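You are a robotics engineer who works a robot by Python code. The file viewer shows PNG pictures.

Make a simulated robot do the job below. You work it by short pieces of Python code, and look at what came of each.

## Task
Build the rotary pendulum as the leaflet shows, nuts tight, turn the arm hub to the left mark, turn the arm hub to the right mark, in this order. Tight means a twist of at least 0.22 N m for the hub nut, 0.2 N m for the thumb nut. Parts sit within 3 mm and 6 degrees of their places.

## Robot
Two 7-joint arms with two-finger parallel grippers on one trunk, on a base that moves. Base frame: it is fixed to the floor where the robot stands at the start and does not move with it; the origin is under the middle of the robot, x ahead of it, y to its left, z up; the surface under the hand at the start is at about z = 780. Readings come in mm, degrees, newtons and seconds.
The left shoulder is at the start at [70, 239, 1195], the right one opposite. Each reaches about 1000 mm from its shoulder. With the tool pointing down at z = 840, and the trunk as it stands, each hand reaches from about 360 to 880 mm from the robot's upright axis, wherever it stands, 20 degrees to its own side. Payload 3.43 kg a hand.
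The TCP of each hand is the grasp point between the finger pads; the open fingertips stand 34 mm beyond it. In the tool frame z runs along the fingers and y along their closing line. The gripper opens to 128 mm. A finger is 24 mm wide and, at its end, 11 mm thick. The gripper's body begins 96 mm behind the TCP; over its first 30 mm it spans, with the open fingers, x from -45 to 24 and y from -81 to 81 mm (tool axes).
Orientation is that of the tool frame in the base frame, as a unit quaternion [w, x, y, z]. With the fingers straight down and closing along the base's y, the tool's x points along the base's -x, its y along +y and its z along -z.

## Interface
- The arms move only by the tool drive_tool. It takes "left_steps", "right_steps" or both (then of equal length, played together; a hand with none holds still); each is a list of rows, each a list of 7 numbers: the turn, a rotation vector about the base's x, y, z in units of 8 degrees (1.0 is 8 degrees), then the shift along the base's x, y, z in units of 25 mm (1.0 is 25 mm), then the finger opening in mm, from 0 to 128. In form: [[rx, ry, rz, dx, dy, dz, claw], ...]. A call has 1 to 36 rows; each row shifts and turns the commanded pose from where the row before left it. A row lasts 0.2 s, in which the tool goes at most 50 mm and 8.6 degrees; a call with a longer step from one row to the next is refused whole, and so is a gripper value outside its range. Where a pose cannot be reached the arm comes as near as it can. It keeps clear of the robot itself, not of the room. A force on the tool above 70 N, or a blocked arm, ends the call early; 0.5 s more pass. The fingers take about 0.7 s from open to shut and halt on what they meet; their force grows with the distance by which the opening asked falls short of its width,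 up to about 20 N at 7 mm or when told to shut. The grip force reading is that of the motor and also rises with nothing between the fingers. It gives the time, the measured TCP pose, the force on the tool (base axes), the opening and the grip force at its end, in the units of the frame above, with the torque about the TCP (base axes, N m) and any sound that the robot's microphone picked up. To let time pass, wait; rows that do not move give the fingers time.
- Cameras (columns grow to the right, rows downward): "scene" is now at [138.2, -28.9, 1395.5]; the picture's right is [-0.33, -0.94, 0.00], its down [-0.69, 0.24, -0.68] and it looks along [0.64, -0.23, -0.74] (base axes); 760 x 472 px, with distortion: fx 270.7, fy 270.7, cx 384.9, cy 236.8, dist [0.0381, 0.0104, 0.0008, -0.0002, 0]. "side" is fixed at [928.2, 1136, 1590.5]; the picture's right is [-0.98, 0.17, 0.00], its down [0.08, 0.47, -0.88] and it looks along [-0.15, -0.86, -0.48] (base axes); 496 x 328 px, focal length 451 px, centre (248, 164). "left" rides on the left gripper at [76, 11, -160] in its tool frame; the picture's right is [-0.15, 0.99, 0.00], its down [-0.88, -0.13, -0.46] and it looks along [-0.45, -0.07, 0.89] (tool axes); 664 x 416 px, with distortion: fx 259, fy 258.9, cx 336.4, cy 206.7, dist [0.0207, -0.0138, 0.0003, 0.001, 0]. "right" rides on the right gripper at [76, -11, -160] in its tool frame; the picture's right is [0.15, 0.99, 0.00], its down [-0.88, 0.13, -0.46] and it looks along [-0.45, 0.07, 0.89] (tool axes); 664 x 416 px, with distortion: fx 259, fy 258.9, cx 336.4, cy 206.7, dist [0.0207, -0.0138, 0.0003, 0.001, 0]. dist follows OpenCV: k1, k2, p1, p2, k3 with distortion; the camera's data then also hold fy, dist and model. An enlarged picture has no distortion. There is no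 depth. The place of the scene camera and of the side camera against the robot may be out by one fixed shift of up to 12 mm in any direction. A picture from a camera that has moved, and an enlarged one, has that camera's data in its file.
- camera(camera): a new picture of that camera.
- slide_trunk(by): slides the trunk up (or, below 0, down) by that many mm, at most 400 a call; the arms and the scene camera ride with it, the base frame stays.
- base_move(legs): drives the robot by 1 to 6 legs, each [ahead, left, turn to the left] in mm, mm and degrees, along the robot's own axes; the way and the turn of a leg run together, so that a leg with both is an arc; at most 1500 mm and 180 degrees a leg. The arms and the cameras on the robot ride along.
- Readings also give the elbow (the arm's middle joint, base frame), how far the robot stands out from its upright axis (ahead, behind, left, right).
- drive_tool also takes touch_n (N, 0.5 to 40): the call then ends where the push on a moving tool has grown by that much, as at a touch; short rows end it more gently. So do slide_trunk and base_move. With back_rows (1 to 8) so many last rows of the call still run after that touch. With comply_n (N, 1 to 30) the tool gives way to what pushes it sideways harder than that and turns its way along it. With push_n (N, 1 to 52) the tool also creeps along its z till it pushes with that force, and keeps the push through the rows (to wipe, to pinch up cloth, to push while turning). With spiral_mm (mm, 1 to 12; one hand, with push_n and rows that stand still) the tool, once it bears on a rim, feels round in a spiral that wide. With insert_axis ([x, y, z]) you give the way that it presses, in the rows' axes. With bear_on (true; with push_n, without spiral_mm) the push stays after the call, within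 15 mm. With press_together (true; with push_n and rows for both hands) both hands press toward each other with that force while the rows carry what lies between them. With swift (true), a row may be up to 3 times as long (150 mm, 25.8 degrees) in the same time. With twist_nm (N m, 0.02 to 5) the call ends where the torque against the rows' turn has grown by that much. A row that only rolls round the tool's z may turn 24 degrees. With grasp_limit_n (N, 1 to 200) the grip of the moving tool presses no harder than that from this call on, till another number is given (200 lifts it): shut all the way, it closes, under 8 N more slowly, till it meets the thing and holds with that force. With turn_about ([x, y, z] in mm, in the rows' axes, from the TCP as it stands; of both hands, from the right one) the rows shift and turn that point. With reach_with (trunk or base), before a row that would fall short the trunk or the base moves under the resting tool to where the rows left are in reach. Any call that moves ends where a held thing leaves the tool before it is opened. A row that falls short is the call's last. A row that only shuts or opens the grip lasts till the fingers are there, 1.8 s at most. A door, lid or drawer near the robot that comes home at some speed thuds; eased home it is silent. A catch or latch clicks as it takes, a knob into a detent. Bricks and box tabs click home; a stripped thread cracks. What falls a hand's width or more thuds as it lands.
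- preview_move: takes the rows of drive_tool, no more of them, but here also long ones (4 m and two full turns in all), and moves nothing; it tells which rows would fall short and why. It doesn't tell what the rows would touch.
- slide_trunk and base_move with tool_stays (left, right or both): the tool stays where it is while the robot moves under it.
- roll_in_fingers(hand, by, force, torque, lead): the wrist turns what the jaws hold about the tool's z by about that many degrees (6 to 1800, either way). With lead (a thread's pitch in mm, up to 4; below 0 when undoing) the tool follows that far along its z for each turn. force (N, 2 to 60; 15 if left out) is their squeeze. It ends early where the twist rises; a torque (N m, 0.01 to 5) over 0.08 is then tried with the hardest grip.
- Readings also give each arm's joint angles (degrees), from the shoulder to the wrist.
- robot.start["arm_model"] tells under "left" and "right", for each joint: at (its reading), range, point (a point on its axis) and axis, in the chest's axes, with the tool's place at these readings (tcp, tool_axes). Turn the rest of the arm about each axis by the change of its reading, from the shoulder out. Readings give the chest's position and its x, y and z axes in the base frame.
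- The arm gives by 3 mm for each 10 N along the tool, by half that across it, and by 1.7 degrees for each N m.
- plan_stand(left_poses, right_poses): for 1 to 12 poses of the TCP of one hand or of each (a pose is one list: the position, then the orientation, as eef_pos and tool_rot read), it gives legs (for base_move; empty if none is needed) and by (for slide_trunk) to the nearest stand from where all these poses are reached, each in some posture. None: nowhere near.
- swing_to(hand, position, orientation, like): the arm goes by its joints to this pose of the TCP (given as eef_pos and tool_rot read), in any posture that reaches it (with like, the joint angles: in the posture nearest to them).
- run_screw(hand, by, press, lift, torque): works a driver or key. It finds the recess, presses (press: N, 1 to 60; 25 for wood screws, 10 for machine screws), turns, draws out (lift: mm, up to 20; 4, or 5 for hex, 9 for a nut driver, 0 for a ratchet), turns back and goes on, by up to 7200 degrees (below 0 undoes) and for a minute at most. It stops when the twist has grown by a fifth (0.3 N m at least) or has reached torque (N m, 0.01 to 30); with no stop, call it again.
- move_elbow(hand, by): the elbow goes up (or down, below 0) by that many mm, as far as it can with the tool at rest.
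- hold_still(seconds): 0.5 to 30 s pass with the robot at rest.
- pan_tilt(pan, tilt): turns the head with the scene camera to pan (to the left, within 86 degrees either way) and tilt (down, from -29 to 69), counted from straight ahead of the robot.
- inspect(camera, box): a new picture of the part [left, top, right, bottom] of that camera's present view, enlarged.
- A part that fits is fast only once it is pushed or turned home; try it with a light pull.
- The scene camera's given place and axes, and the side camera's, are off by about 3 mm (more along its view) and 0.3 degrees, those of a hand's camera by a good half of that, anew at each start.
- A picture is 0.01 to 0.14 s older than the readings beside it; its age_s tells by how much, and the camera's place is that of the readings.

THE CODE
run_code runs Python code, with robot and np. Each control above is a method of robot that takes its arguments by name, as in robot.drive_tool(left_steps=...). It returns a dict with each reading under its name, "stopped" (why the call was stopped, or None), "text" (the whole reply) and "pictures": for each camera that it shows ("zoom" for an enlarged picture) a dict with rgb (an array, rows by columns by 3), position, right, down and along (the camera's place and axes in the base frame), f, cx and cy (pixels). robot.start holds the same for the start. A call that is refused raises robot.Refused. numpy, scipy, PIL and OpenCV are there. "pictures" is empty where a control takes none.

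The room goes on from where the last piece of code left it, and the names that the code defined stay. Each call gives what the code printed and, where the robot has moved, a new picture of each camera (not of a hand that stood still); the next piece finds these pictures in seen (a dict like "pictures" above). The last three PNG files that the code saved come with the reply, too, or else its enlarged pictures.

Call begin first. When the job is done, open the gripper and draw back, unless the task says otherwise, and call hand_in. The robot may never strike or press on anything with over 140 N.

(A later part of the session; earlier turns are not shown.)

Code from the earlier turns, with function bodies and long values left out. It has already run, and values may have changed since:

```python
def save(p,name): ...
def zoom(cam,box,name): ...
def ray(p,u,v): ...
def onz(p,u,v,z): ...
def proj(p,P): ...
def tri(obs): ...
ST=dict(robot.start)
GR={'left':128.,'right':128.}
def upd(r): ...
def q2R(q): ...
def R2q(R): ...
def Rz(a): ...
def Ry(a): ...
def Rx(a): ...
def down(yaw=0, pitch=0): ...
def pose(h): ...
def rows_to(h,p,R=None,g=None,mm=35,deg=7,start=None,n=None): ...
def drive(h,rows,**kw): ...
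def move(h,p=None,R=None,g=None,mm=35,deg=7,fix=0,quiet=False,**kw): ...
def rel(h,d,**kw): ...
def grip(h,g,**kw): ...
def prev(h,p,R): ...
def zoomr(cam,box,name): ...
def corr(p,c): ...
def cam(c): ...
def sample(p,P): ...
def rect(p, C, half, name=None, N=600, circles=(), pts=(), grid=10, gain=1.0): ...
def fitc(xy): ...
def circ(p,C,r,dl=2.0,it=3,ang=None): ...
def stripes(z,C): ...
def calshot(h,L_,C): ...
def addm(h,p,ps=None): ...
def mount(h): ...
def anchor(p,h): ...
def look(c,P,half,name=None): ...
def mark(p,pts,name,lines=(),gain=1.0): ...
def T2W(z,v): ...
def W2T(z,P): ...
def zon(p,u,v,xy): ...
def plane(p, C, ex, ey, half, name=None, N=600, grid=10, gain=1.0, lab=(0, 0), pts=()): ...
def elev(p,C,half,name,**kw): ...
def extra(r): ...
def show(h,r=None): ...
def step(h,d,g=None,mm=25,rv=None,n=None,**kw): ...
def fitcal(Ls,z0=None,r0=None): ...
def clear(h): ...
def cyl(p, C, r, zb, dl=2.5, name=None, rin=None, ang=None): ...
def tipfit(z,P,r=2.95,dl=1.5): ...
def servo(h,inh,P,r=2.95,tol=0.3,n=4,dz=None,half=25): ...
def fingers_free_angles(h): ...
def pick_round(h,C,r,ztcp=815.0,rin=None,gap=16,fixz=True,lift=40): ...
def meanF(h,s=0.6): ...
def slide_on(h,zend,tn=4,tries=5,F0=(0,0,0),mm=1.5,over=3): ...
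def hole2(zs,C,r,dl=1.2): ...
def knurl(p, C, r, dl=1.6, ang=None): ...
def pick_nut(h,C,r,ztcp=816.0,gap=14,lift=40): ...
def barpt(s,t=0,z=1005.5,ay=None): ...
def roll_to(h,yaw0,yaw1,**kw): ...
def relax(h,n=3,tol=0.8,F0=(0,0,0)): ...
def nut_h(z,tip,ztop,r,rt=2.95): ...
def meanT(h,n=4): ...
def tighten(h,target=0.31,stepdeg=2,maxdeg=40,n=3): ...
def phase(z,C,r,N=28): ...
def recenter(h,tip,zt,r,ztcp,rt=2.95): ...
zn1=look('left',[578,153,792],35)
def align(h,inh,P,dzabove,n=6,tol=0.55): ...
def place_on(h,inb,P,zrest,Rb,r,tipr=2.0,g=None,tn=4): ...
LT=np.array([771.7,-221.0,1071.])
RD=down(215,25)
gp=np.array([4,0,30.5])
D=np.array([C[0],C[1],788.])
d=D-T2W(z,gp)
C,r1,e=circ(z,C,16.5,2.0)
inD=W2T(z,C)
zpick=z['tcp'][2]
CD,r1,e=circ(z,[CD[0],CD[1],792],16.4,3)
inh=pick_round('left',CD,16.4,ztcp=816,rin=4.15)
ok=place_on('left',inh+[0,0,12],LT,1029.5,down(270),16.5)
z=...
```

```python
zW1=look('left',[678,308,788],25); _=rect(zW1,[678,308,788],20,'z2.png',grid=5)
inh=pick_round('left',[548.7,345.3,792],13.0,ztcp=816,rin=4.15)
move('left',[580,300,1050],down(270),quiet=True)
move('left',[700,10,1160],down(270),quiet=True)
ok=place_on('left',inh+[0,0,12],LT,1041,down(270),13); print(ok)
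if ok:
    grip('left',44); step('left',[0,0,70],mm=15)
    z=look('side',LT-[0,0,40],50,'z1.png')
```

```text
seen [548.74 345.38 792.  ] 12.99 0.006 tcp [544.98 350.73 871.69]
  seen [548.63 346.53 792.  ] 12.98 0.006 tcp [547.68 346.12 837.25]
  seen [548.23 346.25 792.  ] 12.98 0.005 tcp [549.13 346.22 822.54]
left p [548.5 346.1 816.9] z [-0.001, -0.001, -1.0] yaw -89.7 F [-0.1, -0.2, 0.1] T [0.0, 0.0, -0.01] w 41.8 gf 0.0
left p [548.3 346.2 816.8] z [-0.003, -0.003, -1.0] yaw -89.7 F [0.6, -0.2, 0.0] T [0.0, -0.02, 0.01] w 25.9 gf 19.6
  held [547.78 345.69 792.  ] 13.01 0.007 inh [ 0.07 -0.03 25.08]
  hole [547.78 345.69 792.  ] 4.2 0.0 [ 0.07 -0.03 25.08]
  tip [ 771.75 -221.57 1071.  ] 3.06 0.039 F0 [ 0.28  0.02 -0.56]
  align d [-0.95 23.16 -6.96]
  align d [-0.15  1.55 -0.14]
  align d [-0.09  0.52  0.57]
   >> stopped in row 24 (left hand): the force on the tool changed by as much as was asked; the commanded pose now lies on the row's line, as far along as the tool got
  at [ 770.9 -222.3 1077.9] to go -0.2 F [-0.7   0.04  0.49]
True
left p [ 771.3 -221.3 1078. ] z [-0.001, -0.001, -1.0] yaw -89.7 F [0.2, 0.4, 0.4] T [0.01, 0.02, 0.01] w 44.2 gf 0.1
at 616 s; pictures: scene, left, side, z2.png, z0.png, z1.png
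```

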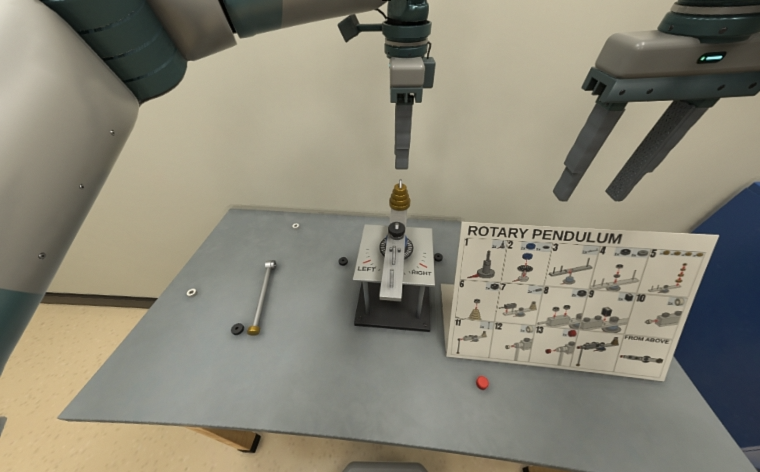

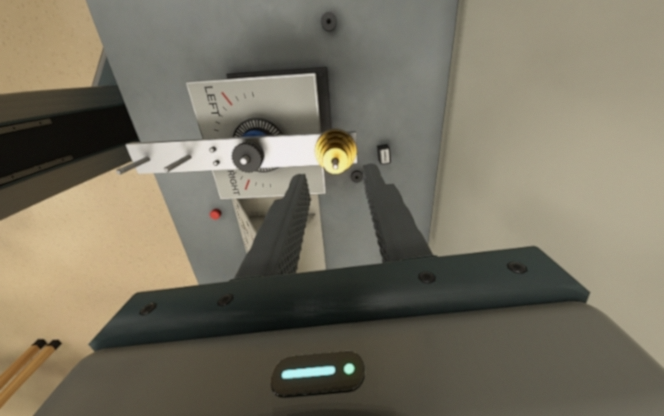

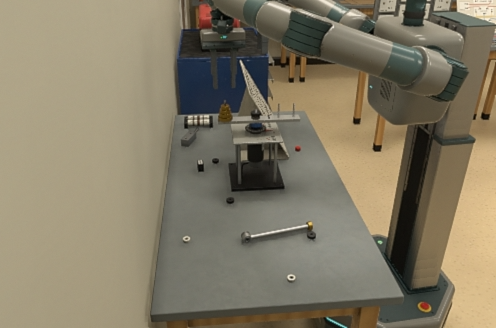

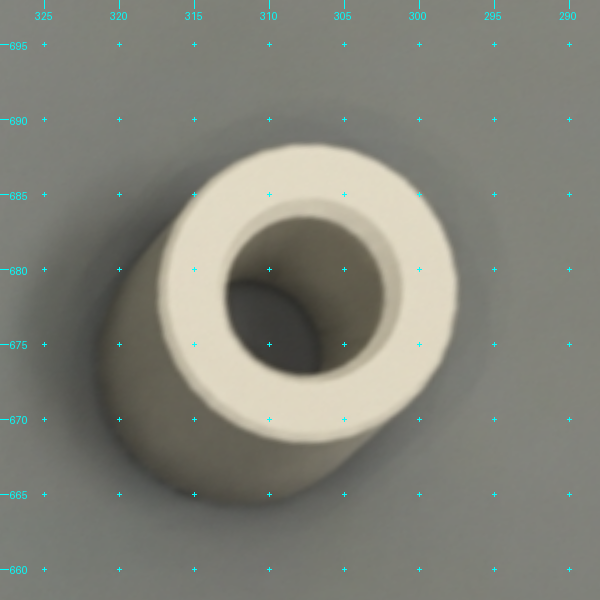

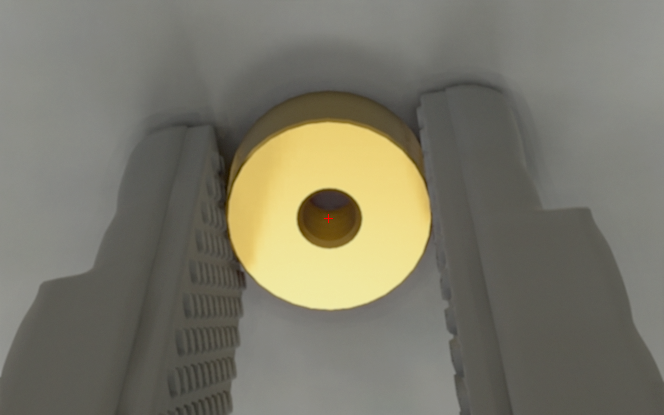

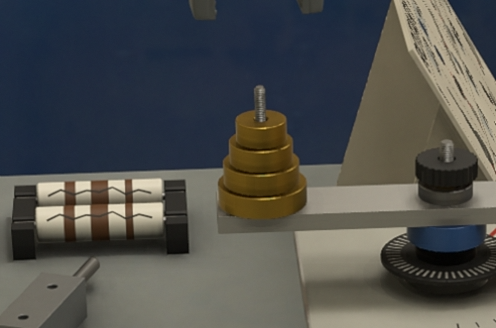

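```python
move('left',[660,60,1140],down(270),quiet=True)
move('left',[578,160,870],down(270),g=52)
z=look('left',[578,151,793],25); _=rect(z,[578,151,793],20,'z0.png',grid=5,gain=1.7)
obs=[]
for q in (zn1,z):
    C1,r1,e=knurl(q,[577.7,151,793],12.3); print(C1,r1,e); obs.append((q,*proj(q,C1)))
print(tri(obs))
zs=look('side',[578,151,786],25,'z1.png')
```

```text
left p [577.1 158.1 865.8] z [-0.001, -0.001, -1.0] yaw -90.2 F [-0.4, -0.5, -0.2] T [0.0, 0.02, -0.04] w 52.2 gf 0.0
[577.78 151.18 793.  ] 12.35 0.21
[577.63 152.05 793.  ] 12.36 0.21
(array([577.7 , 151.64, 791.89]), [0.13, 0.13])
at 623 s; pictures: scene, left, side, z0.png, z1.png
```

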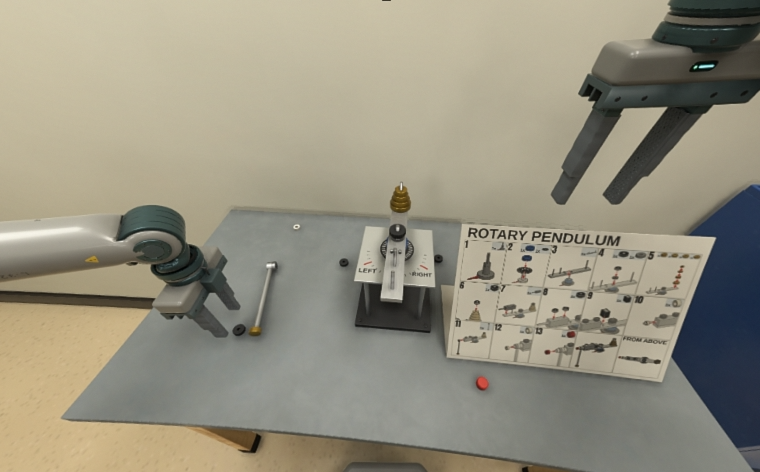

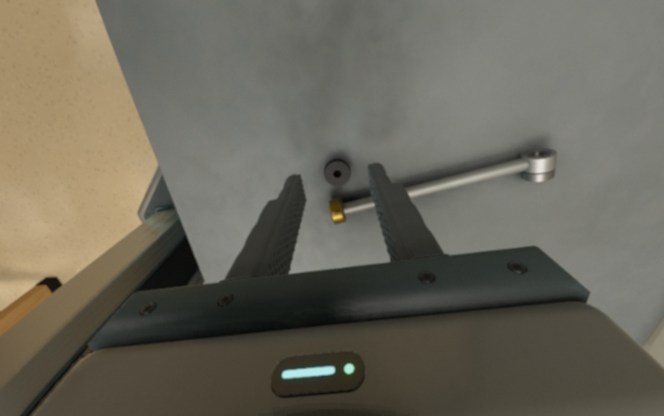

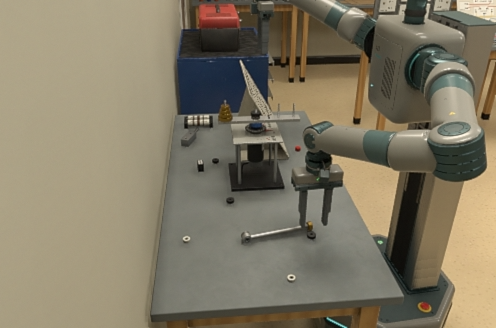

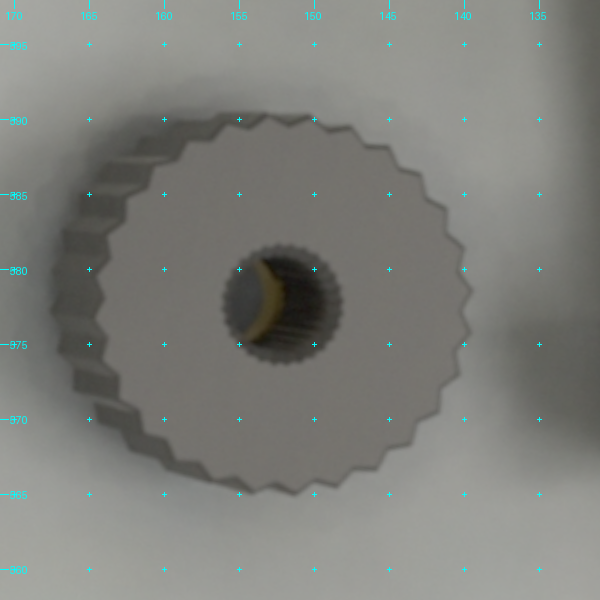

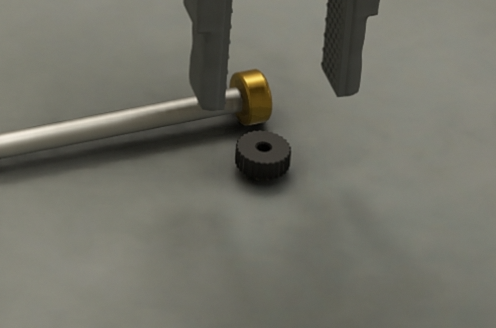

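```python
inh=pick_nut('left',[577.7,151.8,793],12.35,ztcp=816.5)
inb=inh+[0,0,13]
move('left',[620,130,1050],down(270),quiet=True)
move('left',[700,10,1160],down(270),quiet=True)
def nut_on(h,inb,P,Rb,zseat,r=12.35):
    off=Rb.apply([-(r+9),0,0])
    move(h,P+off+[0,0,45]-Rb.apply(inb),Rb,quiet=True)
    move(h,P+off+[0,0,10]-Rb.apply(inb),Rb,mm=10,quiet=True)
    z=look(h,P,30); Ct,r1,e=circ(z,P,2.0,1.5); print('  tip',Ct,r1,e)
    if np.linalg.norm(Ct-P)>=1.5: print('DOUBT'); save(z,'z0.png'); return False
    z=align(h,inb,P,3)
    step(h,[0,0,zseat-(P[2]+3)],mm=0.8,touch_n=3); show(h)
    relax(h)
    z=look(h,P,25,'z0.png'); print('nut bottom',T2W(z,inb))
nut_on('left',inb,LT,down(270),1053)
z=look('side',LT-[0,0,20],40,'z1.png')
```

```text
seen [577.62 152.07 793.  ] 12.37 0.21 tcp [577.63 158.41 865.61]
  seen [578.2  151.07 793.  ] 12.39 0.2 tcp [579.6  151.51 839.63]
  seen [578.59 150.71 793.  ] 12.33 0.21 tcp [578.92 151.39 822.62]
  off [ 0.82  1.09 -0.  ]
  off [-0.04 -0.72 -0.  ]
  off [ 0.23 -0.65 -0.  ]
left p [578.2 151.4 817. ] z [-0.003, 0.0, -1.0] yaw -90.0 F [0.1, -0.5, 0.9] T [0.02, 0.01, 0.0] w 25.4 gf 20.0
  held [578.47 151.31 793.  ] 12.24 0.19 inh [ 0.4   0.04 23.03]
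  tip [ 772.05 -221.34 1071.  ] 3.06 0.045
  align d [-0.42 23.4  -5.79]
  align d [ 0.2   2.32 -1.74]
  align d [ 0.41  0.64 -0.64]
  align d [ 0.48  0.7  -0.62]
  align d [-0.73 -0.34  0.23]
  align d [-0.23 -0.    0.33]
   >> stopped in row 22 (left hand): the force on the tool changed by as much as was asked; the commanded pose now lies on the row's line, as far along as the tool got
left p [ 772.2 -220.8 1094.5] z [-0.001, -0.004, -1.0] yaw -90.0 F [0.5, 0.2, 0.1] T [0.0, 0.04, 0.02] w 25.4 gf 19.8
  F [-0.39  0.05  0.12]
nut bottom [ 772.6  -221.41 1058.12]
at 646 s; pictures: scene, left, side, z0.png, z1.png
```

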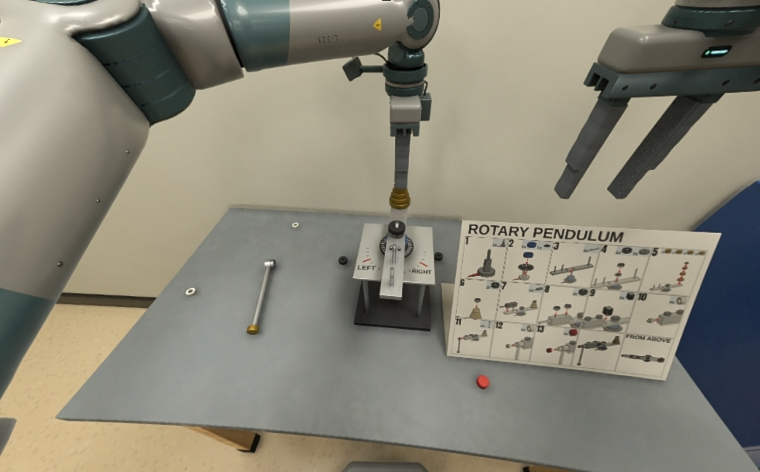

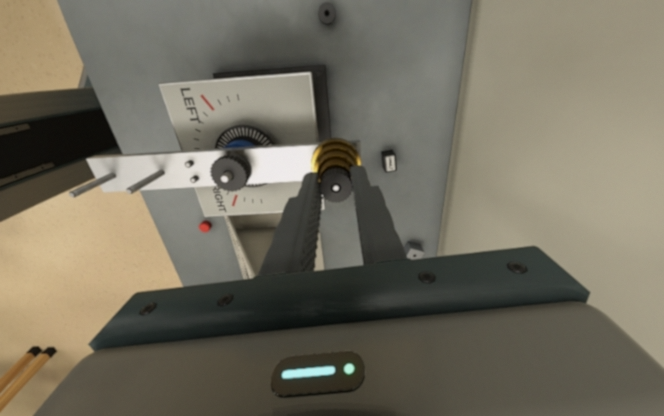

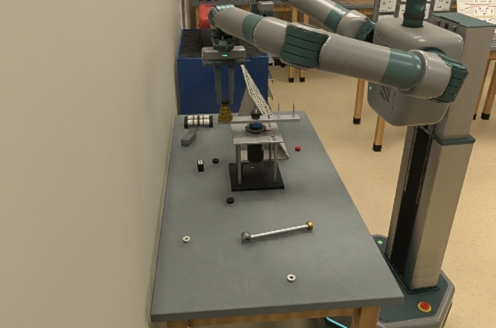

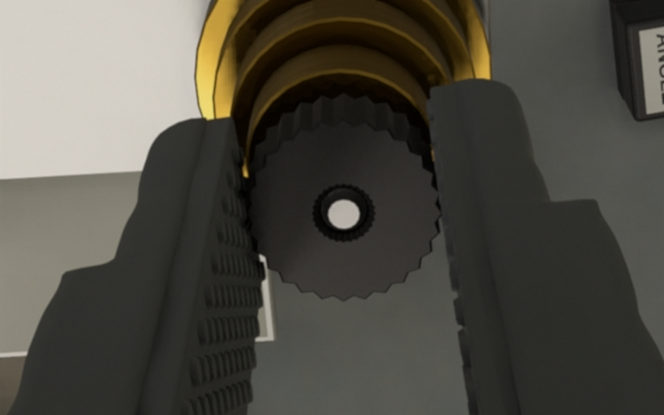

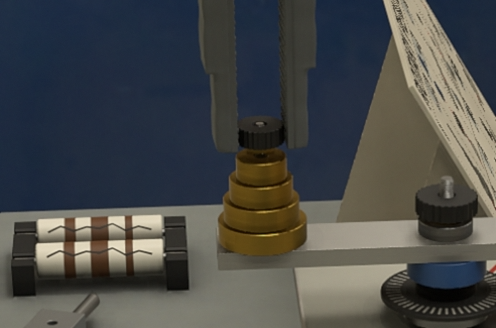

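```python
r=drive('left',[[0,0,-10/8,0,0,0,0]]*27,push_n=3,twist_nm=0.15); show('left')
z=look('left',LT,25); print('nut bottom',T2W(z,inb))
r=upd(robot.roll_in_fingers(hand='left',by=900,force=15,torque=0.28,lead=1.0)); extra(r); show('left'); GR['left']=ST['left_gripper_width']
z=look('left',LT,25,'z0.png'); nut_h(z,LT,1068,12.3,2.0)
z=look('side',LT-[0,0,20],40,'z1.png')
```

```text
left p [ 772.3 -221.9 1094.3] z [0.01, -0.004, -1.0] yaw -0.2 F [3.7, -2.0, 2.6] T [-0.06, -0.06, 0.04] w 25.1 gf 19.8
nut bottom [ 772.03 -222.27 1057.51]
   >> fingers rolled: 900.0 | strokes: 6
left p [ 772.2 -221.8 1089.9] z [0.002, 0.002, -1.0] yaw -0.3 F [-0.6, -0.5, -1.4] T [0.04, -0.02, -0.03] w 39.1 gf 0.1
  tip [ 771.71 -221.71 1071.  ] 2.5 nut top [ 771.63 -222.17 1068.42] 12.27
at 706 s; pictures: scene, left, side, z0.png, z1.png
```

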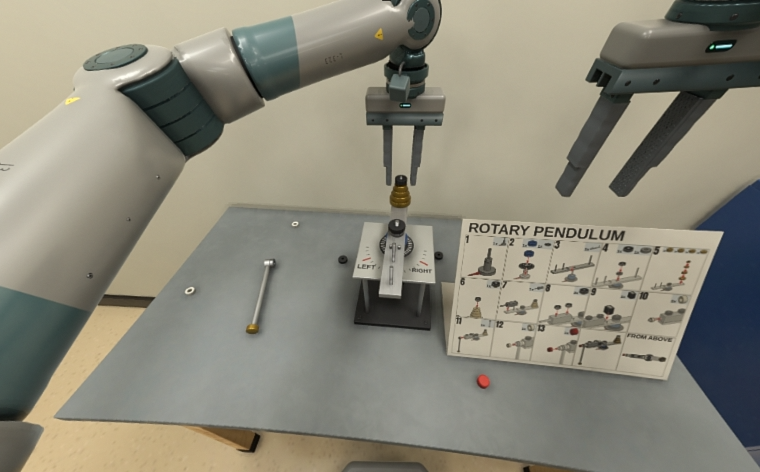

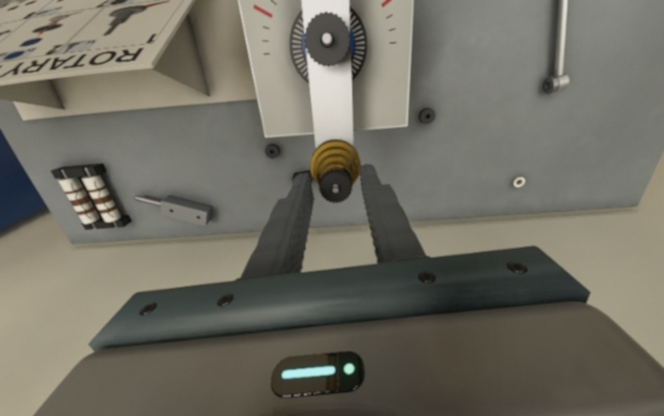

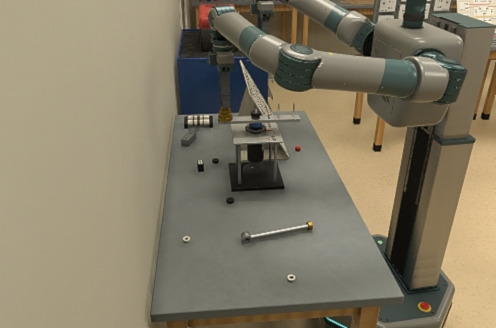

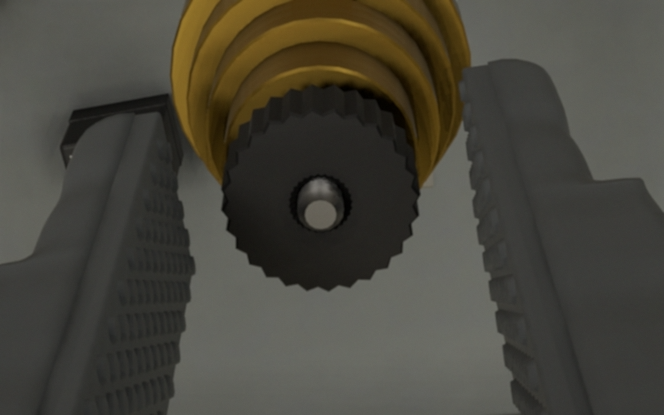

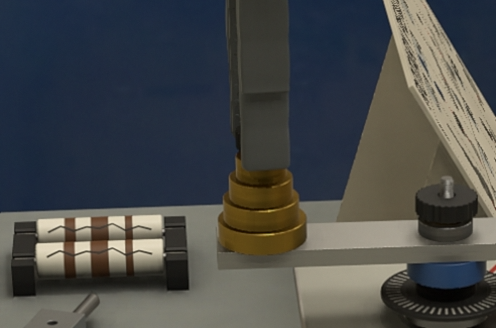

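```python
def recenter(h,P,r,ztcp):
    # P: expected centre of the nut's top
    for i in range(4):
        z=look(h,P,25); Ct,r1,e=knurl(z,P,r)
        ax=z['Rt'].apply([0,0,1]); H=z['tcp']+ax*(z['tcp'][2]-(P[2]-5)); d=np.r_[Ct[:2]-H[:2],ztcp-z['tcp'][2]]
        print('  centre off',d,r1,e)
        if np.linalg.norm(d[:2])<0.5 and abs(d[2])<1: break
        if np.linalg.norm(d[:2])>3: print('DOUBT'); break
        step(h,0.65*d)
    return z
z=recenter('left',[771.7,-221.7,1068.2],12.3,1091)
r=upd(robot.roll_in_fingers(hand='left',by=1080,force=15,torque=0.28,lead=1.0)); extra(r); show('left'); GR['left']=ST['left_gripper_width']
z=look('left',LT,25,'z0.png'); nut_h(z,LT,1066,12.3,2.0)
z=look('side',LT-[0,0,20],40,'z1.png')
```

```text
centre off [-0.78 -0.24  1.05] 12.24 0.21
  centre off [-0.77 -0.2   1.05] 12.24 0.21
  centre off [-0.24  0.04  0.59] 12.23 0.23
   >> fingers rolled: 180.0 | strokes: 3 | stopped: it turns too hard, or the strokes slip, at about 0.17 N m
left p [ 770.3 -224.5 1090. ] z [0.002, -0.0, -1.0] yaw -6.2 F [0.1, 0.3, -1.2] T [-0.03, 0.01, 0.02] w 40.1 gf 0.1
  tip [ 770.99 -221.23 1071.  ] 0.98 nut top [ 770.35 -223.65 1067.43] 12.39
at 729 s; pictures: scene, left, side, z0.png, z1.png
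```

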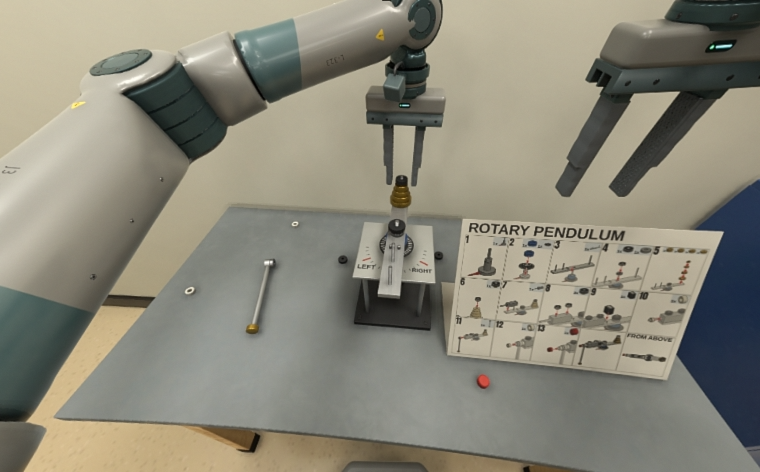

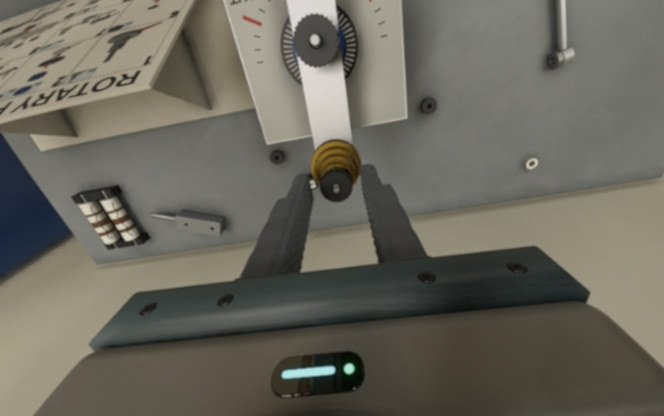

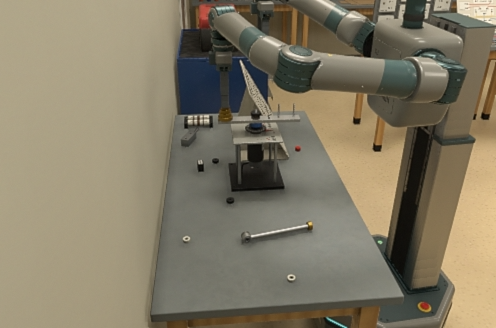

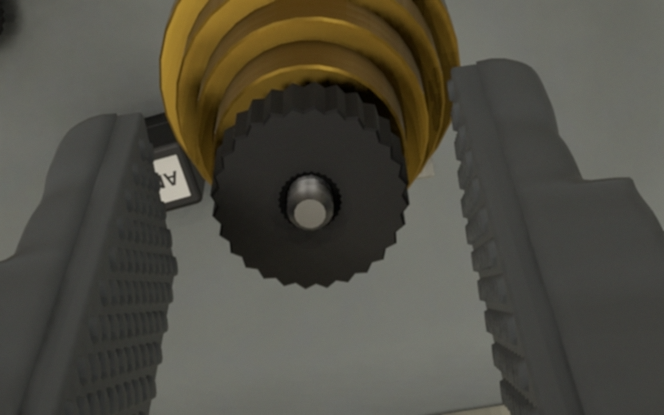

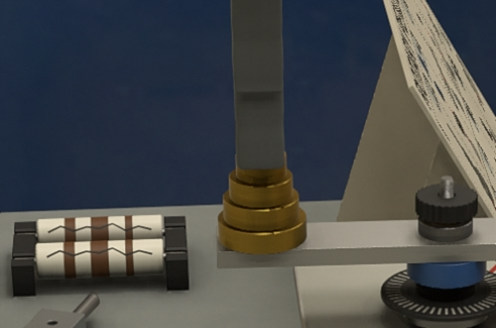

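```python
def tight_steps(h,P,r,n=12,deg=6,Tstop=0.36,rest=0.25):
    z=look(h,P,25); ph=phase(z,P,r); print(ph,'rel %.1f'%((ph[0]-ph[2])%12.857)); last=ph; turned=0
    for i in range(n):
        k=max(1,int(round(deg/2)))
        drive(h,[[0,0,-deg/k/8,0,0,0,0]]*k); T0=ST[h+'_torque'][2]
        z=look(h,P,25); C,_,_=knurl(z,P,r); P=C; ph=phase(z,P,r)
        dn=-((ph[0]-last[0]+10)%12.857-10); last=ph; turned+=dn
        T,F,F2=meanT(h,2); print('yaw',ph[2],'nut turned %.1f'%dn,'T0',T0,'rest',T,'F',F,'C',C[:2])
        if T[2]>rest or T0>Tstop: break
    return z,P
roll_to('left',-6,200); move('left',None,down(200),quiet=True)
z=recenter('left',[771,-223.8,1067.5],12.3,1090)
grip('left',0)
z,P=tight_steps('left',np.array([771,-223.8,1067.5]),12.3,n=16); save(z,'z0.png')
```

```text
centre off [ 0.28 -0.16 -1.58] 12.31 0.21
  centre off [ 0.29 -0.16  0.18] 12.26 0.21
left p [ 771.8 -222.8 1089.8] z [0.003, 0.007, -1.0] yaw -160.2 F [1.9, 0.3, 0.3] T [0.01, -0.03, 0.0] w 24.7 gf 19.8
(-4.79, 28, -160.3) rel 1.2
yaw -165.8 nut turned 5.1 T0 0.14 rest [-0.07 -0.03  0.02] F [-1.1  -0.16 -0.06] C [ 771.7 -223.6]
yaw -171.6 nut turned 5.4 T0 0.13 rest [-0.05 -0.03  0.04] F [-0.89 -0.07  2.52] C [ 772.08 -224.96]
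yaw -177.8 nut turned 5.1 T0 0.16 rest [-0.15  0.01  0.08] F [-0.93 -2.05  0.23] C [ 772.66 -224.24]
yaw 176.5 nut turned 4.1 T0 0.18 rest [-0.08  0.01  0.05] F [-0.3  -0.28 -0.02] C [ 771.91 -224.06]
yaw 170.1 nut turned 5.7 T0 0.15 rest [-0.11  0.04  0.09] F [-0.98 -2.12  0.13] C [ 772.81 -225.12]
yaw 164.0 nut turned 5.3 T0 0.17 rest [-0.05  0.03  0.1 ] F [-0.81 -2.38  0.35] C [ 772.73 -223.62]
yaw 158.1 nut turned 5.4 T0 0.17 rest [0.01 0.03 0.07] F [-1.09 -0.45  0.1 ] C [ 772.41 -223.28]
yaw 152.2 nut turned 5.2 T0 0.15 rest [-0.04 -0.03  0.1 ] F [ 2.3  -2.12  0.3 ] C [ 772.46 -223.91]
yaw 146.1 nut turned 5.6 T0 0.17 rest [-0.01 -0.01  0.06] F [ 2.56 -0.23  0.23] C [ 771.72 -223.97]
yaw 140.5 nut turned 4.4 T0 0.23 rest [-0.02 -0.09  0.12] F [ 2.88 -2.12  0.34] C [ 771.84 -225.38]
yaw 134.2 nut turned 5.5 T0 0.23 rest [-0.01 -0.06  0.12] F [-0.72 -2.46 -0.06] C [ 772.11 -225.57]
yaw 128.2 nut turned 6.0 T0 0.25 rest [-0.   -0.03  0.1 ] F [-1.32 -2.12  0.27] C [ 772.48 -225.05]
yaw 122.2 nut turned 6.0 T0 0.22 rest [ 0.01 -0.06  0.08] F [-1.23 -0.36  0.19] C [ 772.28 -224.87]
yaw 116.2 nut turned 5.1 T0 0.23 rest [-0.01 -0.13  0.09] F [-1.69 -0.26  0.13] C [ 771.   -224.95]
yaw 110.4 nut turned 5.3 T0 0.22 rest [-0.07  0.01  0.12] F [-1.21 -2.12 -0.09] C [ 771.6 -224.7]
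yaw 104.3 nut turned 5.3 T0 0.22 rest [-0.04 -0.04  0.1 ] F [-1.56 -1.99  0.32] C [ 771.85 -224.82]
at 765 s; pictures: scene, left, side, z0.png
```

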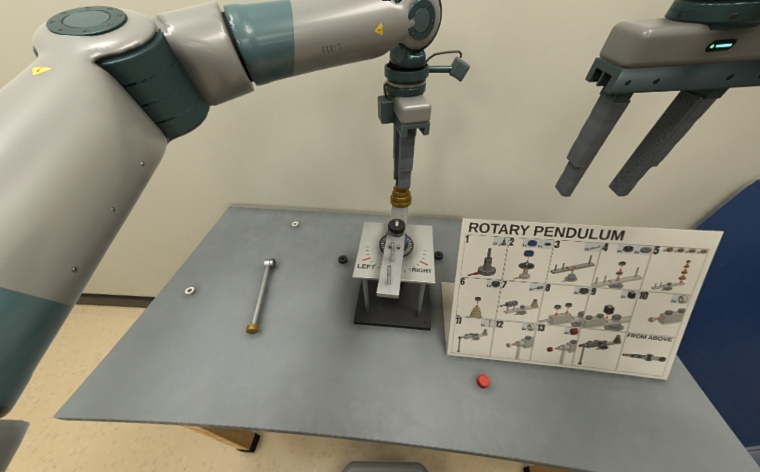

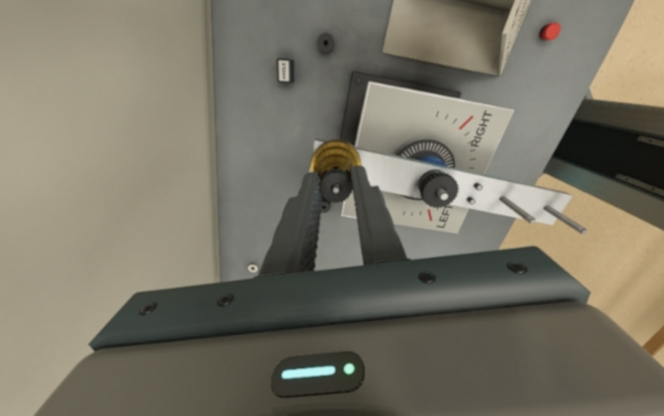

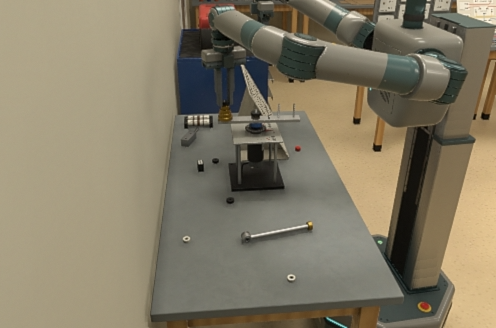

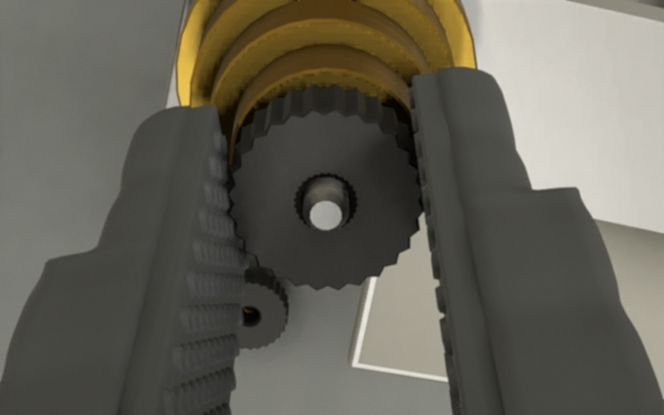

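```python
grip('left',38); roll_to('left',104,200); move('left',None,down(200),quiet=True)
z=recenter('left',P,12.3,1089.5)
grip('left',0)
z,P=tight_steps('left',P,12.3,n=16); save(z,'z0.png')
```

```text
left p [ 770.3 -223.6 1090.2] z [-0.001, -0.002, -1.0] yaw 104.0 F [0.5, -0.1, -0.1] T [0.0, 0.0, 0.01] w 37.8 gf 0.0
  centre off [ 0.9  -0.34  1.16] 12.21 0.21
  centre off [ 0.5  -0.46  0.19] 12.22 0.21
  centre off [ 0.59 -0.31  0.08] 12.21 0.21
  centre off [ 0.56 -0.31  0.09] 12.21 0.21
left p [ 772.1 -225.2 1089.8] z [0.004, -0.001, -1.0] yaw -160.1 F [-0.7, 0.9, 0.5] T [-0.09, -0.05, 0.0] w 24.7 gf 20.0
(-0.08, 28, -160.2) rel 5.8
yaw -165.6 nut turned 1.3 T0 0.25 rest [-0.07 -0.01  0.14] F [ 0.91 -2.16  2.12] C [ 771.95 -225.92]
yaw -171.7 nut turned 3.4 T0 0.23 rest [0.03 0.04 0.08] F [-0.41 -0.58  0.  ] C [ 772.15 -226.22]
yaw -177.8 nut turned 0.8 T0 0.23 rest [-0.01 -0.04  0.1 ] F [ 1.96 -2.38  0.17] C [ 771.46 -226.19]
yaw 176.2 nut turned 1.0 T0 0.15 rest [-0.01 -0.01  0.12] F [-0.36 -2.25  0.07] C [ 771.13 -226.23]
yaw 170.4 nut turned 0.6 T0 0.18 rest [-0.14  0.03  0.04] F [-0.18 -0.44  2.56] C [ 771.64 -225.99]
yaw 164.3 nut turned 0.5 T0 0.24 rest [-0.03  0.01  0.15] F [ 1.43 -2.84  0.72] C [ 770.99 -225.98]
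yaw 158.3 nut turned 0.9 T0 0.19 rest [-0.06 -0.03  0.15] F [ 1.87 -2.64  0.15] C [ 771.09 -225.05]
yaw 152.5 nut turned 0.9 T0 0.13 rest [0.01 0.04 0.06] F [-1.44 -0.32  0.06] C [ 772.51 -224.49]
yaw 146.1 nut turned 0.7 T0 0.17 rest [ 0.02 -0.02  0.11] F [-0.27 -2.21  0.11] C [ 772.57 -225.38]
yaw 140.3 nut turned 1.0 T0 0.2 rest [-0.07 -0.01  0.12] F [-0.42 -2.38 -0.03] C [ 772.32 -225.27]
yaw 134.4 nut turned 1.7 T0 0.18 rest [-0.11  0.08  0.11] F [ 1.71 -1.86  0.27] C [ 771.89 -224.46]
yaw 128.2 nut turned 1.1 T0 0.2 rest [0.02 0.01 0.1 ] F [-0.8  -0.82 -0.06] C [ 772.09 -224.28]
yaw 122.4 nut turned 1.1 T0 0.19 rest [-0.01  0.08  0.1 ] F [-1.75 -1.79  0.15] C [ 771.83 -224.66]
yaw 116.5 nut turned 0.6 T0 0.13 rest [0.01 0.01 0.1 ] F [-1.87 -1.5  -0.12] C [ 773.06 -223.55]
yaw 110.6 nut turned 0.6 T0 0.2 rest [ 0.01 -0.04  0.1 ] F [-0.48 -1.25  0.2 ] C [ 772.22 -224.22]
yaw 104.0 nut turned 1.8 T0 0.21 rest [-0.01  0.01  0.09] F [-1.6  -1.54 -0.2 ] C [ 772.81 -224.25]
at 803 s; pictures: scene, side, z0.png
```

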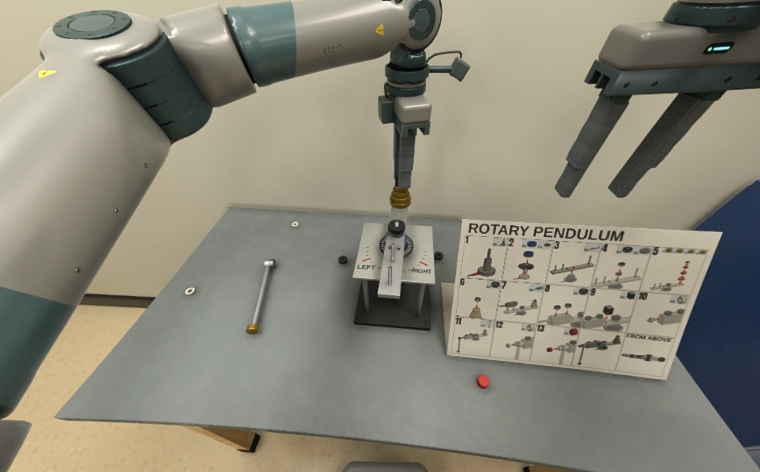

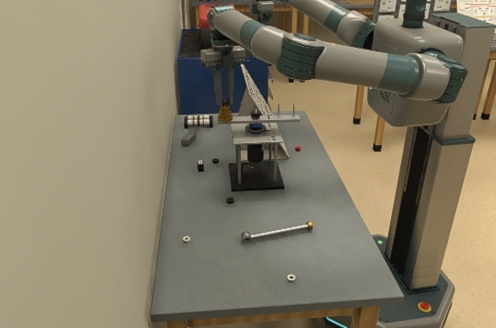

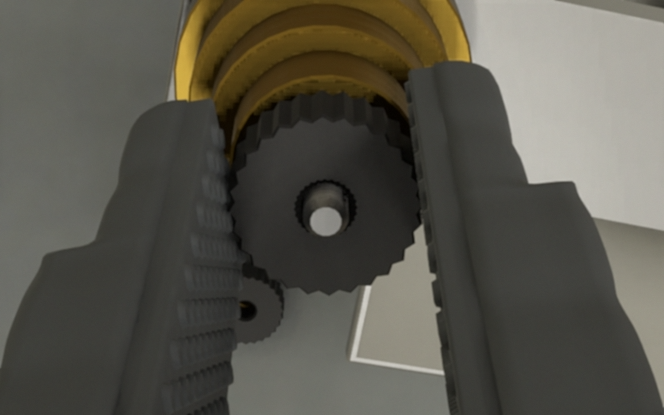

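```python
def attempt(h,P,r,deg=12,n=3,tw=0.30,g=33):
    z=look(h,P,25); P,_,_=knurl(z,P,r); p0=phase(z,P,r)
    drive(h,[[0,0,0,0,0,0,0.]]); w=ST[h+'_gripper_width']
    rr=drive(h,[[0,0,-deg/n/8,0,0,0,0]]*n,twist_nm=tw); T0=ST[h+'_torque']; F=ST[h+'_wrist_force']; w2=ST[h+'_gripper_width']
    drive(h,[[0,0,0,0,0,0,float(g)]])
    z=look(h,P,25); P,_,_=knurl(z,P,r); p1=phase(z,P,r)
    dn=-((p1[0]-p0[0]+10.5)%12.857-10.5)
    print('yaw %.1f->%.1f nut %.1f'%(p0[2],p1[2],dn),'T',T0,'F',F,'w',w,w2,'twist stop' if rr['stopped'] else '',P[:2]); return P
grip('left',36); roll_to('left',104,200); move('left',None,down(200),quiet=True)
z=recenter('left',P,12.3,1089)
for i in range(8): P=attempt('left',P,12.3,deg=10,n=2,tw=0.26)
```

```text
left p [ 774.  -225.  1090.2] z [-0.007, -0.002, -1.0] yaw 104.1 F [0.3, -0.5, 0.0] T [0.02, 0.02, 0.01] w 35.6 gf 0.1
  centre off [-0.8   1.58 -1.58] 12.21 0.21
  centre off [-0.    0.76 -0.35] 12.19 0.21
  centre off [-0.22  0.07  0.5 ] 12.2 0.2
   >> stopped in row 2 (left hand): the torque grew by the amount asked; the commanded pose is now the measured one
yaw -160.0->-164.1 nut 0.1 T [-0.04, 0.03, -0.18] F [-1.4, 0.3, -0.4] w 24.6 24.6 twist stop [ 772.04 -222.97]
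yaw -164.1->-174.2 nut 1.2 T [-0.08, -0.03, 0.21] F [0.6, -1.4, -0.6] w 24.6 24.7  [ 772.48 -223.88]
   >> stopped in row 2 (left hand): the torque grew by the amount asked; the commanded pose is now the measured one
yaw -174.2->178.5 nut -0.4 T [-0.08, -0.07, -0.15] F [1.5, -0.3, -1.0] w 24.7 24.6 twist stop [ 772.48 -223.07]
   >> stopped in row 2 (left hand): the torque grew by the amount asked; the commanded pose is now the measured one
yaw 178.5->175.7 nut 0.4 T [0.02, 0.0, -0.17] F [1.1, 0.4, 0.3] w 24.8 24.9 twist stop [ 772.53 -223.26]
   >> stopped in row 2 (left hand): the torque grew by the amount asked; the commanded pose is now the measured one
yaw 175.7->173.3 nut 0.1 T [-0.03, -0.04, -0.15] F [-0.4, 0.2, -0.7] w 24.7 25.1 twist stop [ 772.62 -223.39]
yaw 173.3->163.4 nut 0.7 T [-0.1, 0.05, 0.15] F [-0.6, -2.5, -0.3] w 25.1 24.9  [ 772.57 -223.93]
yaw 163.4->153.1 nut 0.2 T [-0.11, 0.0, 0.11] F [1.8, -2.9, 0.5] w 24.9 24.7  [ 772.23 -223.44]
yaw 153.1->143.4 nut 0.2 T [-0.02, -0.02, 0.2] F [0.2, -2.8, 1.7] w 25.1 25.1  [ 772.98 -222.04]
at 825 s; pictures: scene, left, side, 1245_zoom.png, 1247_zoom.png, 1252_zoom.png
```

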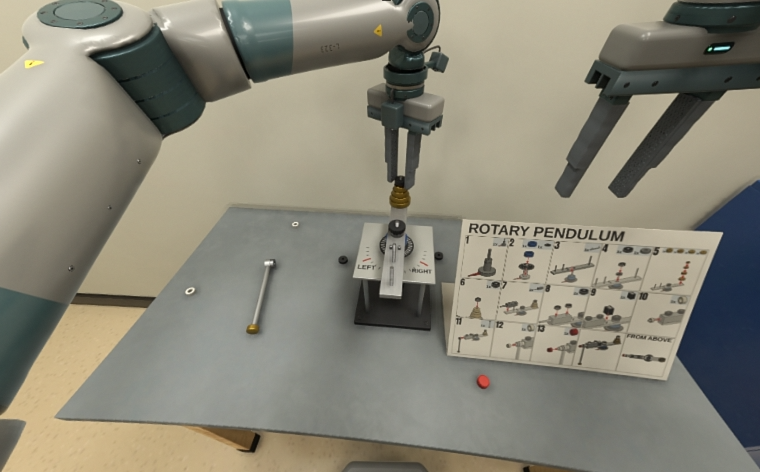

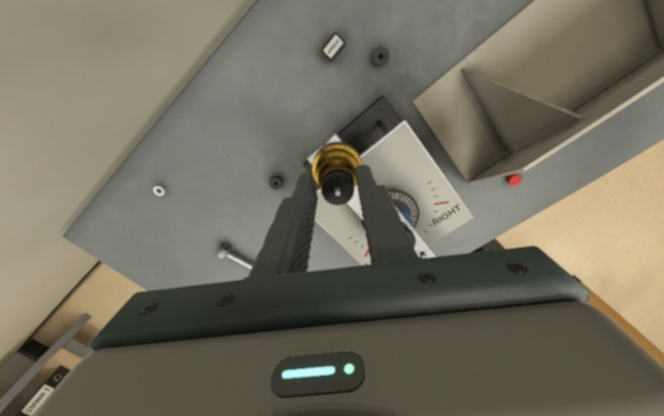

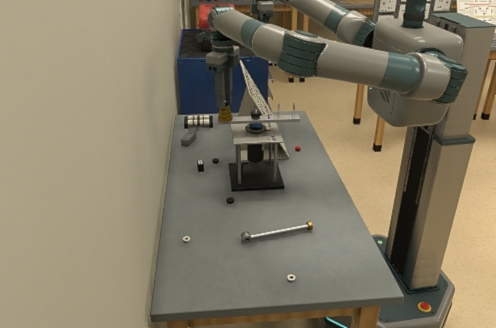

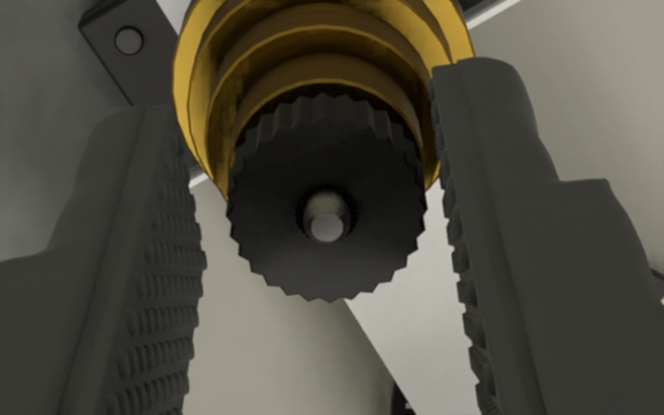

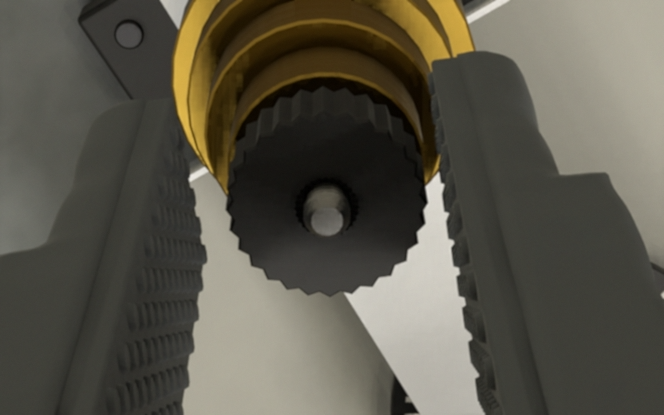

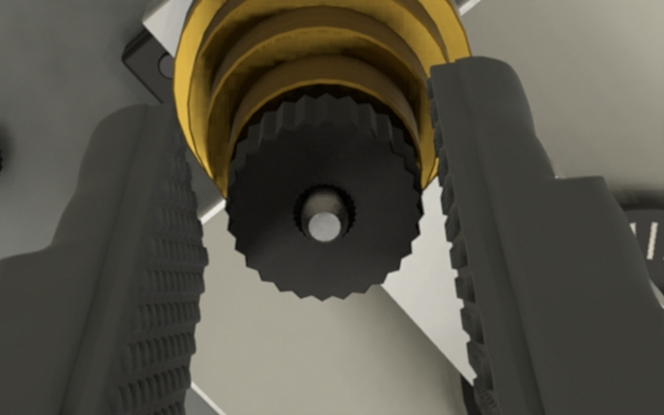

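```python
def topup(h,P,r,ztcp,yaw0,n=3,deg=50,dps=5):
    for i in range(n):
        z=recenter(h,P,r,ztcp) if i==0 else look(h,P,25)
        P,_,_=knurl(z,P,r); p0=phase(z,P,r)
        drive(h,[[0,0,0,0,0,0,0.]])
        k=int(deg/dps); drive(h,[[0,0,-dps/8,0,0,0,0]]*k); T0=ST[h+'_torque']; F=ST[h+'_wrist_force']
        drive(h,[[0,0,0,0,0,0,2*r+9]])
        z=look(h,P,25); P,_,_=knurl(z,P,r); p1=phase(z,P,r)
        print('yaw %.1f->%.1f nut (mod 12.9) %.1f'%(p0[2],p1[2],-((p1[0]-p0[0]+11.5)%12.857-11.5)),'T',T0,'F',F,P[:2])
    return P
P=topup('left',P,12.3,1089,143,n=4,deg=40,dps=4)
z=look('left',P,25,'z0.png')
```

```text
centre off [-1.69 -0.18  0.65] 12.26 0.22
  centre off [0.07 0.09 0.47] 12.25 0.21
yaw 143.4->103.3 nut (mod 12.9) 2.5 T [-0.01, 0.05, 0.22] F [-1.9, -0.4, 0.4] [ 772.22 -223.89]
yaw 103.3->63.4 nut (mod 12.9) 2.9 T [0.04, 0.03, 0.09] F [-1.7, 0.6, 0.4] [ 772.33 -224.79]
yaw 63.4->23.4 nut (mod 12.9) 2.4 T [-0.1, -0.08, 0.18] F [3.2, -2.3, -0.5] [ 771.05 -225.64]
yaw 23.4->-17.0 nut (mod 12.9) 1.5 T [-0.14, -0.02, 0.25] F [-0.5, -2.9, -0.1] [ 771.45 -223.72]
at 841 s; pictures: scene, left, side, z0.png
```

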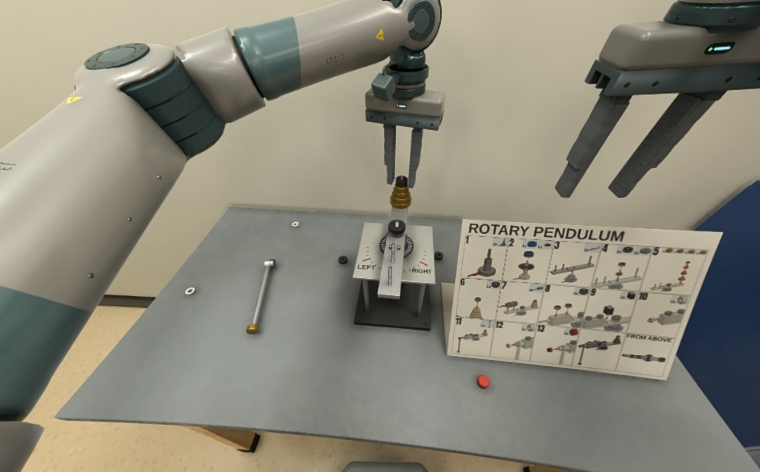

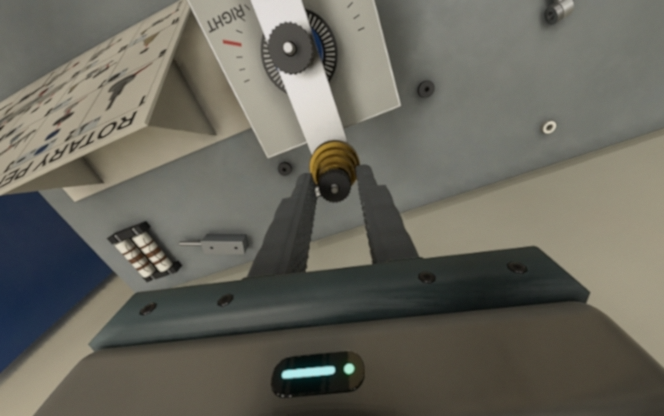

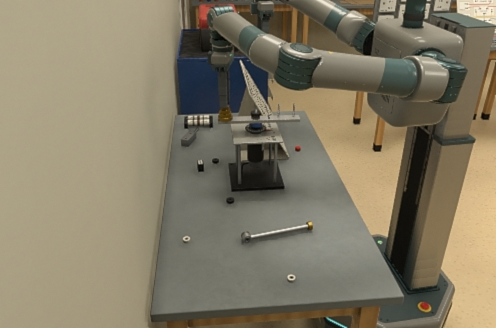

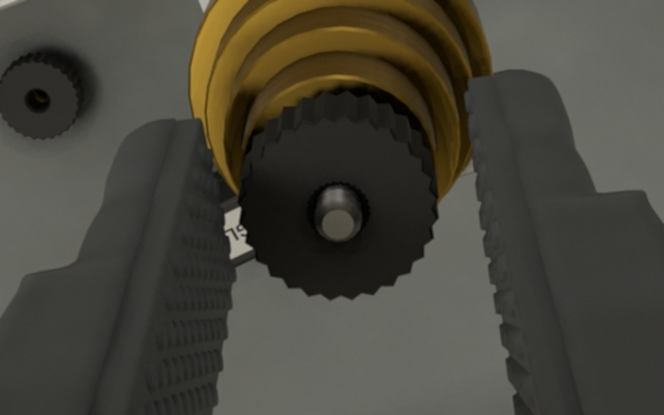

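```python
yaw=-17
for k in range(2):
    grip('left',36); roll_to('left',yaw,250); move('left',None,down(250),quiet=True)
    P=topup('left',P,12.3,1089,250,n=5,deg=50,dps=4); yaw=0
grip('left',44); step('left',[0,0,60],mm=15)
move('left',[640,-205,1140],down(-5))
z=look('left',[600,-205,1030],100,'z0.png'); zbarL=z
```

```text
left p [ 772.5 -223.2 1089.4] z [-0.01, 0.003, -1.0] yaw -17.0 F [0.1, 0.0, 0.6] T [0.01, 0.0, -0.05] w 35.7 gf 0.1
  centre off [-0.28 -0.38 -0.09] 12.29 0.22
yaw -110.5->-158.4 nut (mod 12.9) 3.0 T [-0.17, -0.16, 0.24] F [5.3, -3.2, 0.1] [ 773.02 -224.29]
yaw -158.4->153.5 nut (mod 12.9) 1.8 T [-0.07, 0.02, 0.21] F [-0.7, -3.2, -0.9] [ 772.43 -223.9 ]
yaw 153.5->105.7 nut (mod 12.9) 2.2 T [-0.02, 0.02, 0.19] F [-1.4, -1.6, 0.7] [ 772.38 -223.75]
yaw 105.7->57.8 nut (mod 12.9) 3.6 T [-0.04, -0.07, 0.23] F [2.4, -0.2, -0.1] [ 771.01 -225.53]
yaw 57.8->9.9 nut (mod 12.9) 2.1 T [-0.22, -0.06, 0.18] F [3.1, -3.3, 0.7] [ 770.66 -223.69]
left p [ 772.5 -224.6 1089.2] z [-0.002, -0.0, -1.0] yaw 9.9 F [0.0, -0.5, 0.4] T [-0.01, 0.04, -0.01] w 36.2 gf 0.0
  centre off [-0.28 -0.86  0.05] 12.26 0.21
  centre off [0.4  0.46 0.49] 12.21 0.21
  centre off [0.01 0.15 0.49] 12.22 0.21
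yaw -110.2->-158.2 nut (mod 12.9) 2.9 T [-0.03, -0.05, 0.21] F [2.4, -2.8, 0.0] [ 772.21 -224.51]
yaw -158.2->153.8 nut (mod 12.9) 1.4 T [-0.03, -0.02, 0.16] F [-1.2, -2.7, -1.8] [ 773.91 -223.36]
yaw 153.8->105.7 nut (mod 12.9) 2.2 T [-0.05, 0.01, 0.17] F [-1.6, -0.7, -0.2] [ 772.82 -223.04]
yaw 105.7->57.8 nut (mod 12.9) 2.8 T [0.0, -0.05, 0.21] F [0.9, 0.5, 0.4] [ 771.39 -224.93]
yaw 57.8->9.8 nut (mod 12.9) 2.3 T [-0.06, -0.03, 0.21] F [1.9, -2.1, 1.6] [ 771.29 -224.04]
left p [ 770.9 -223.1 1088.4] z [0.002, 0.0, -1.0] yaw 9.9 F [0.2, 0.6, -0.7] T [-0.02, 0.0, 0.04] w 43.6 gf 0.0
left p [ 639.9 -204.6 1141.7] z [0.004, 0.006, -1.0] yaw -5.0 F [0.0, 0.5, 0.0] T [0.04, 0.03, 0.02] w 43.6 gf 0.1
at 898 s; pictures: scene, left, side, z0.png
```

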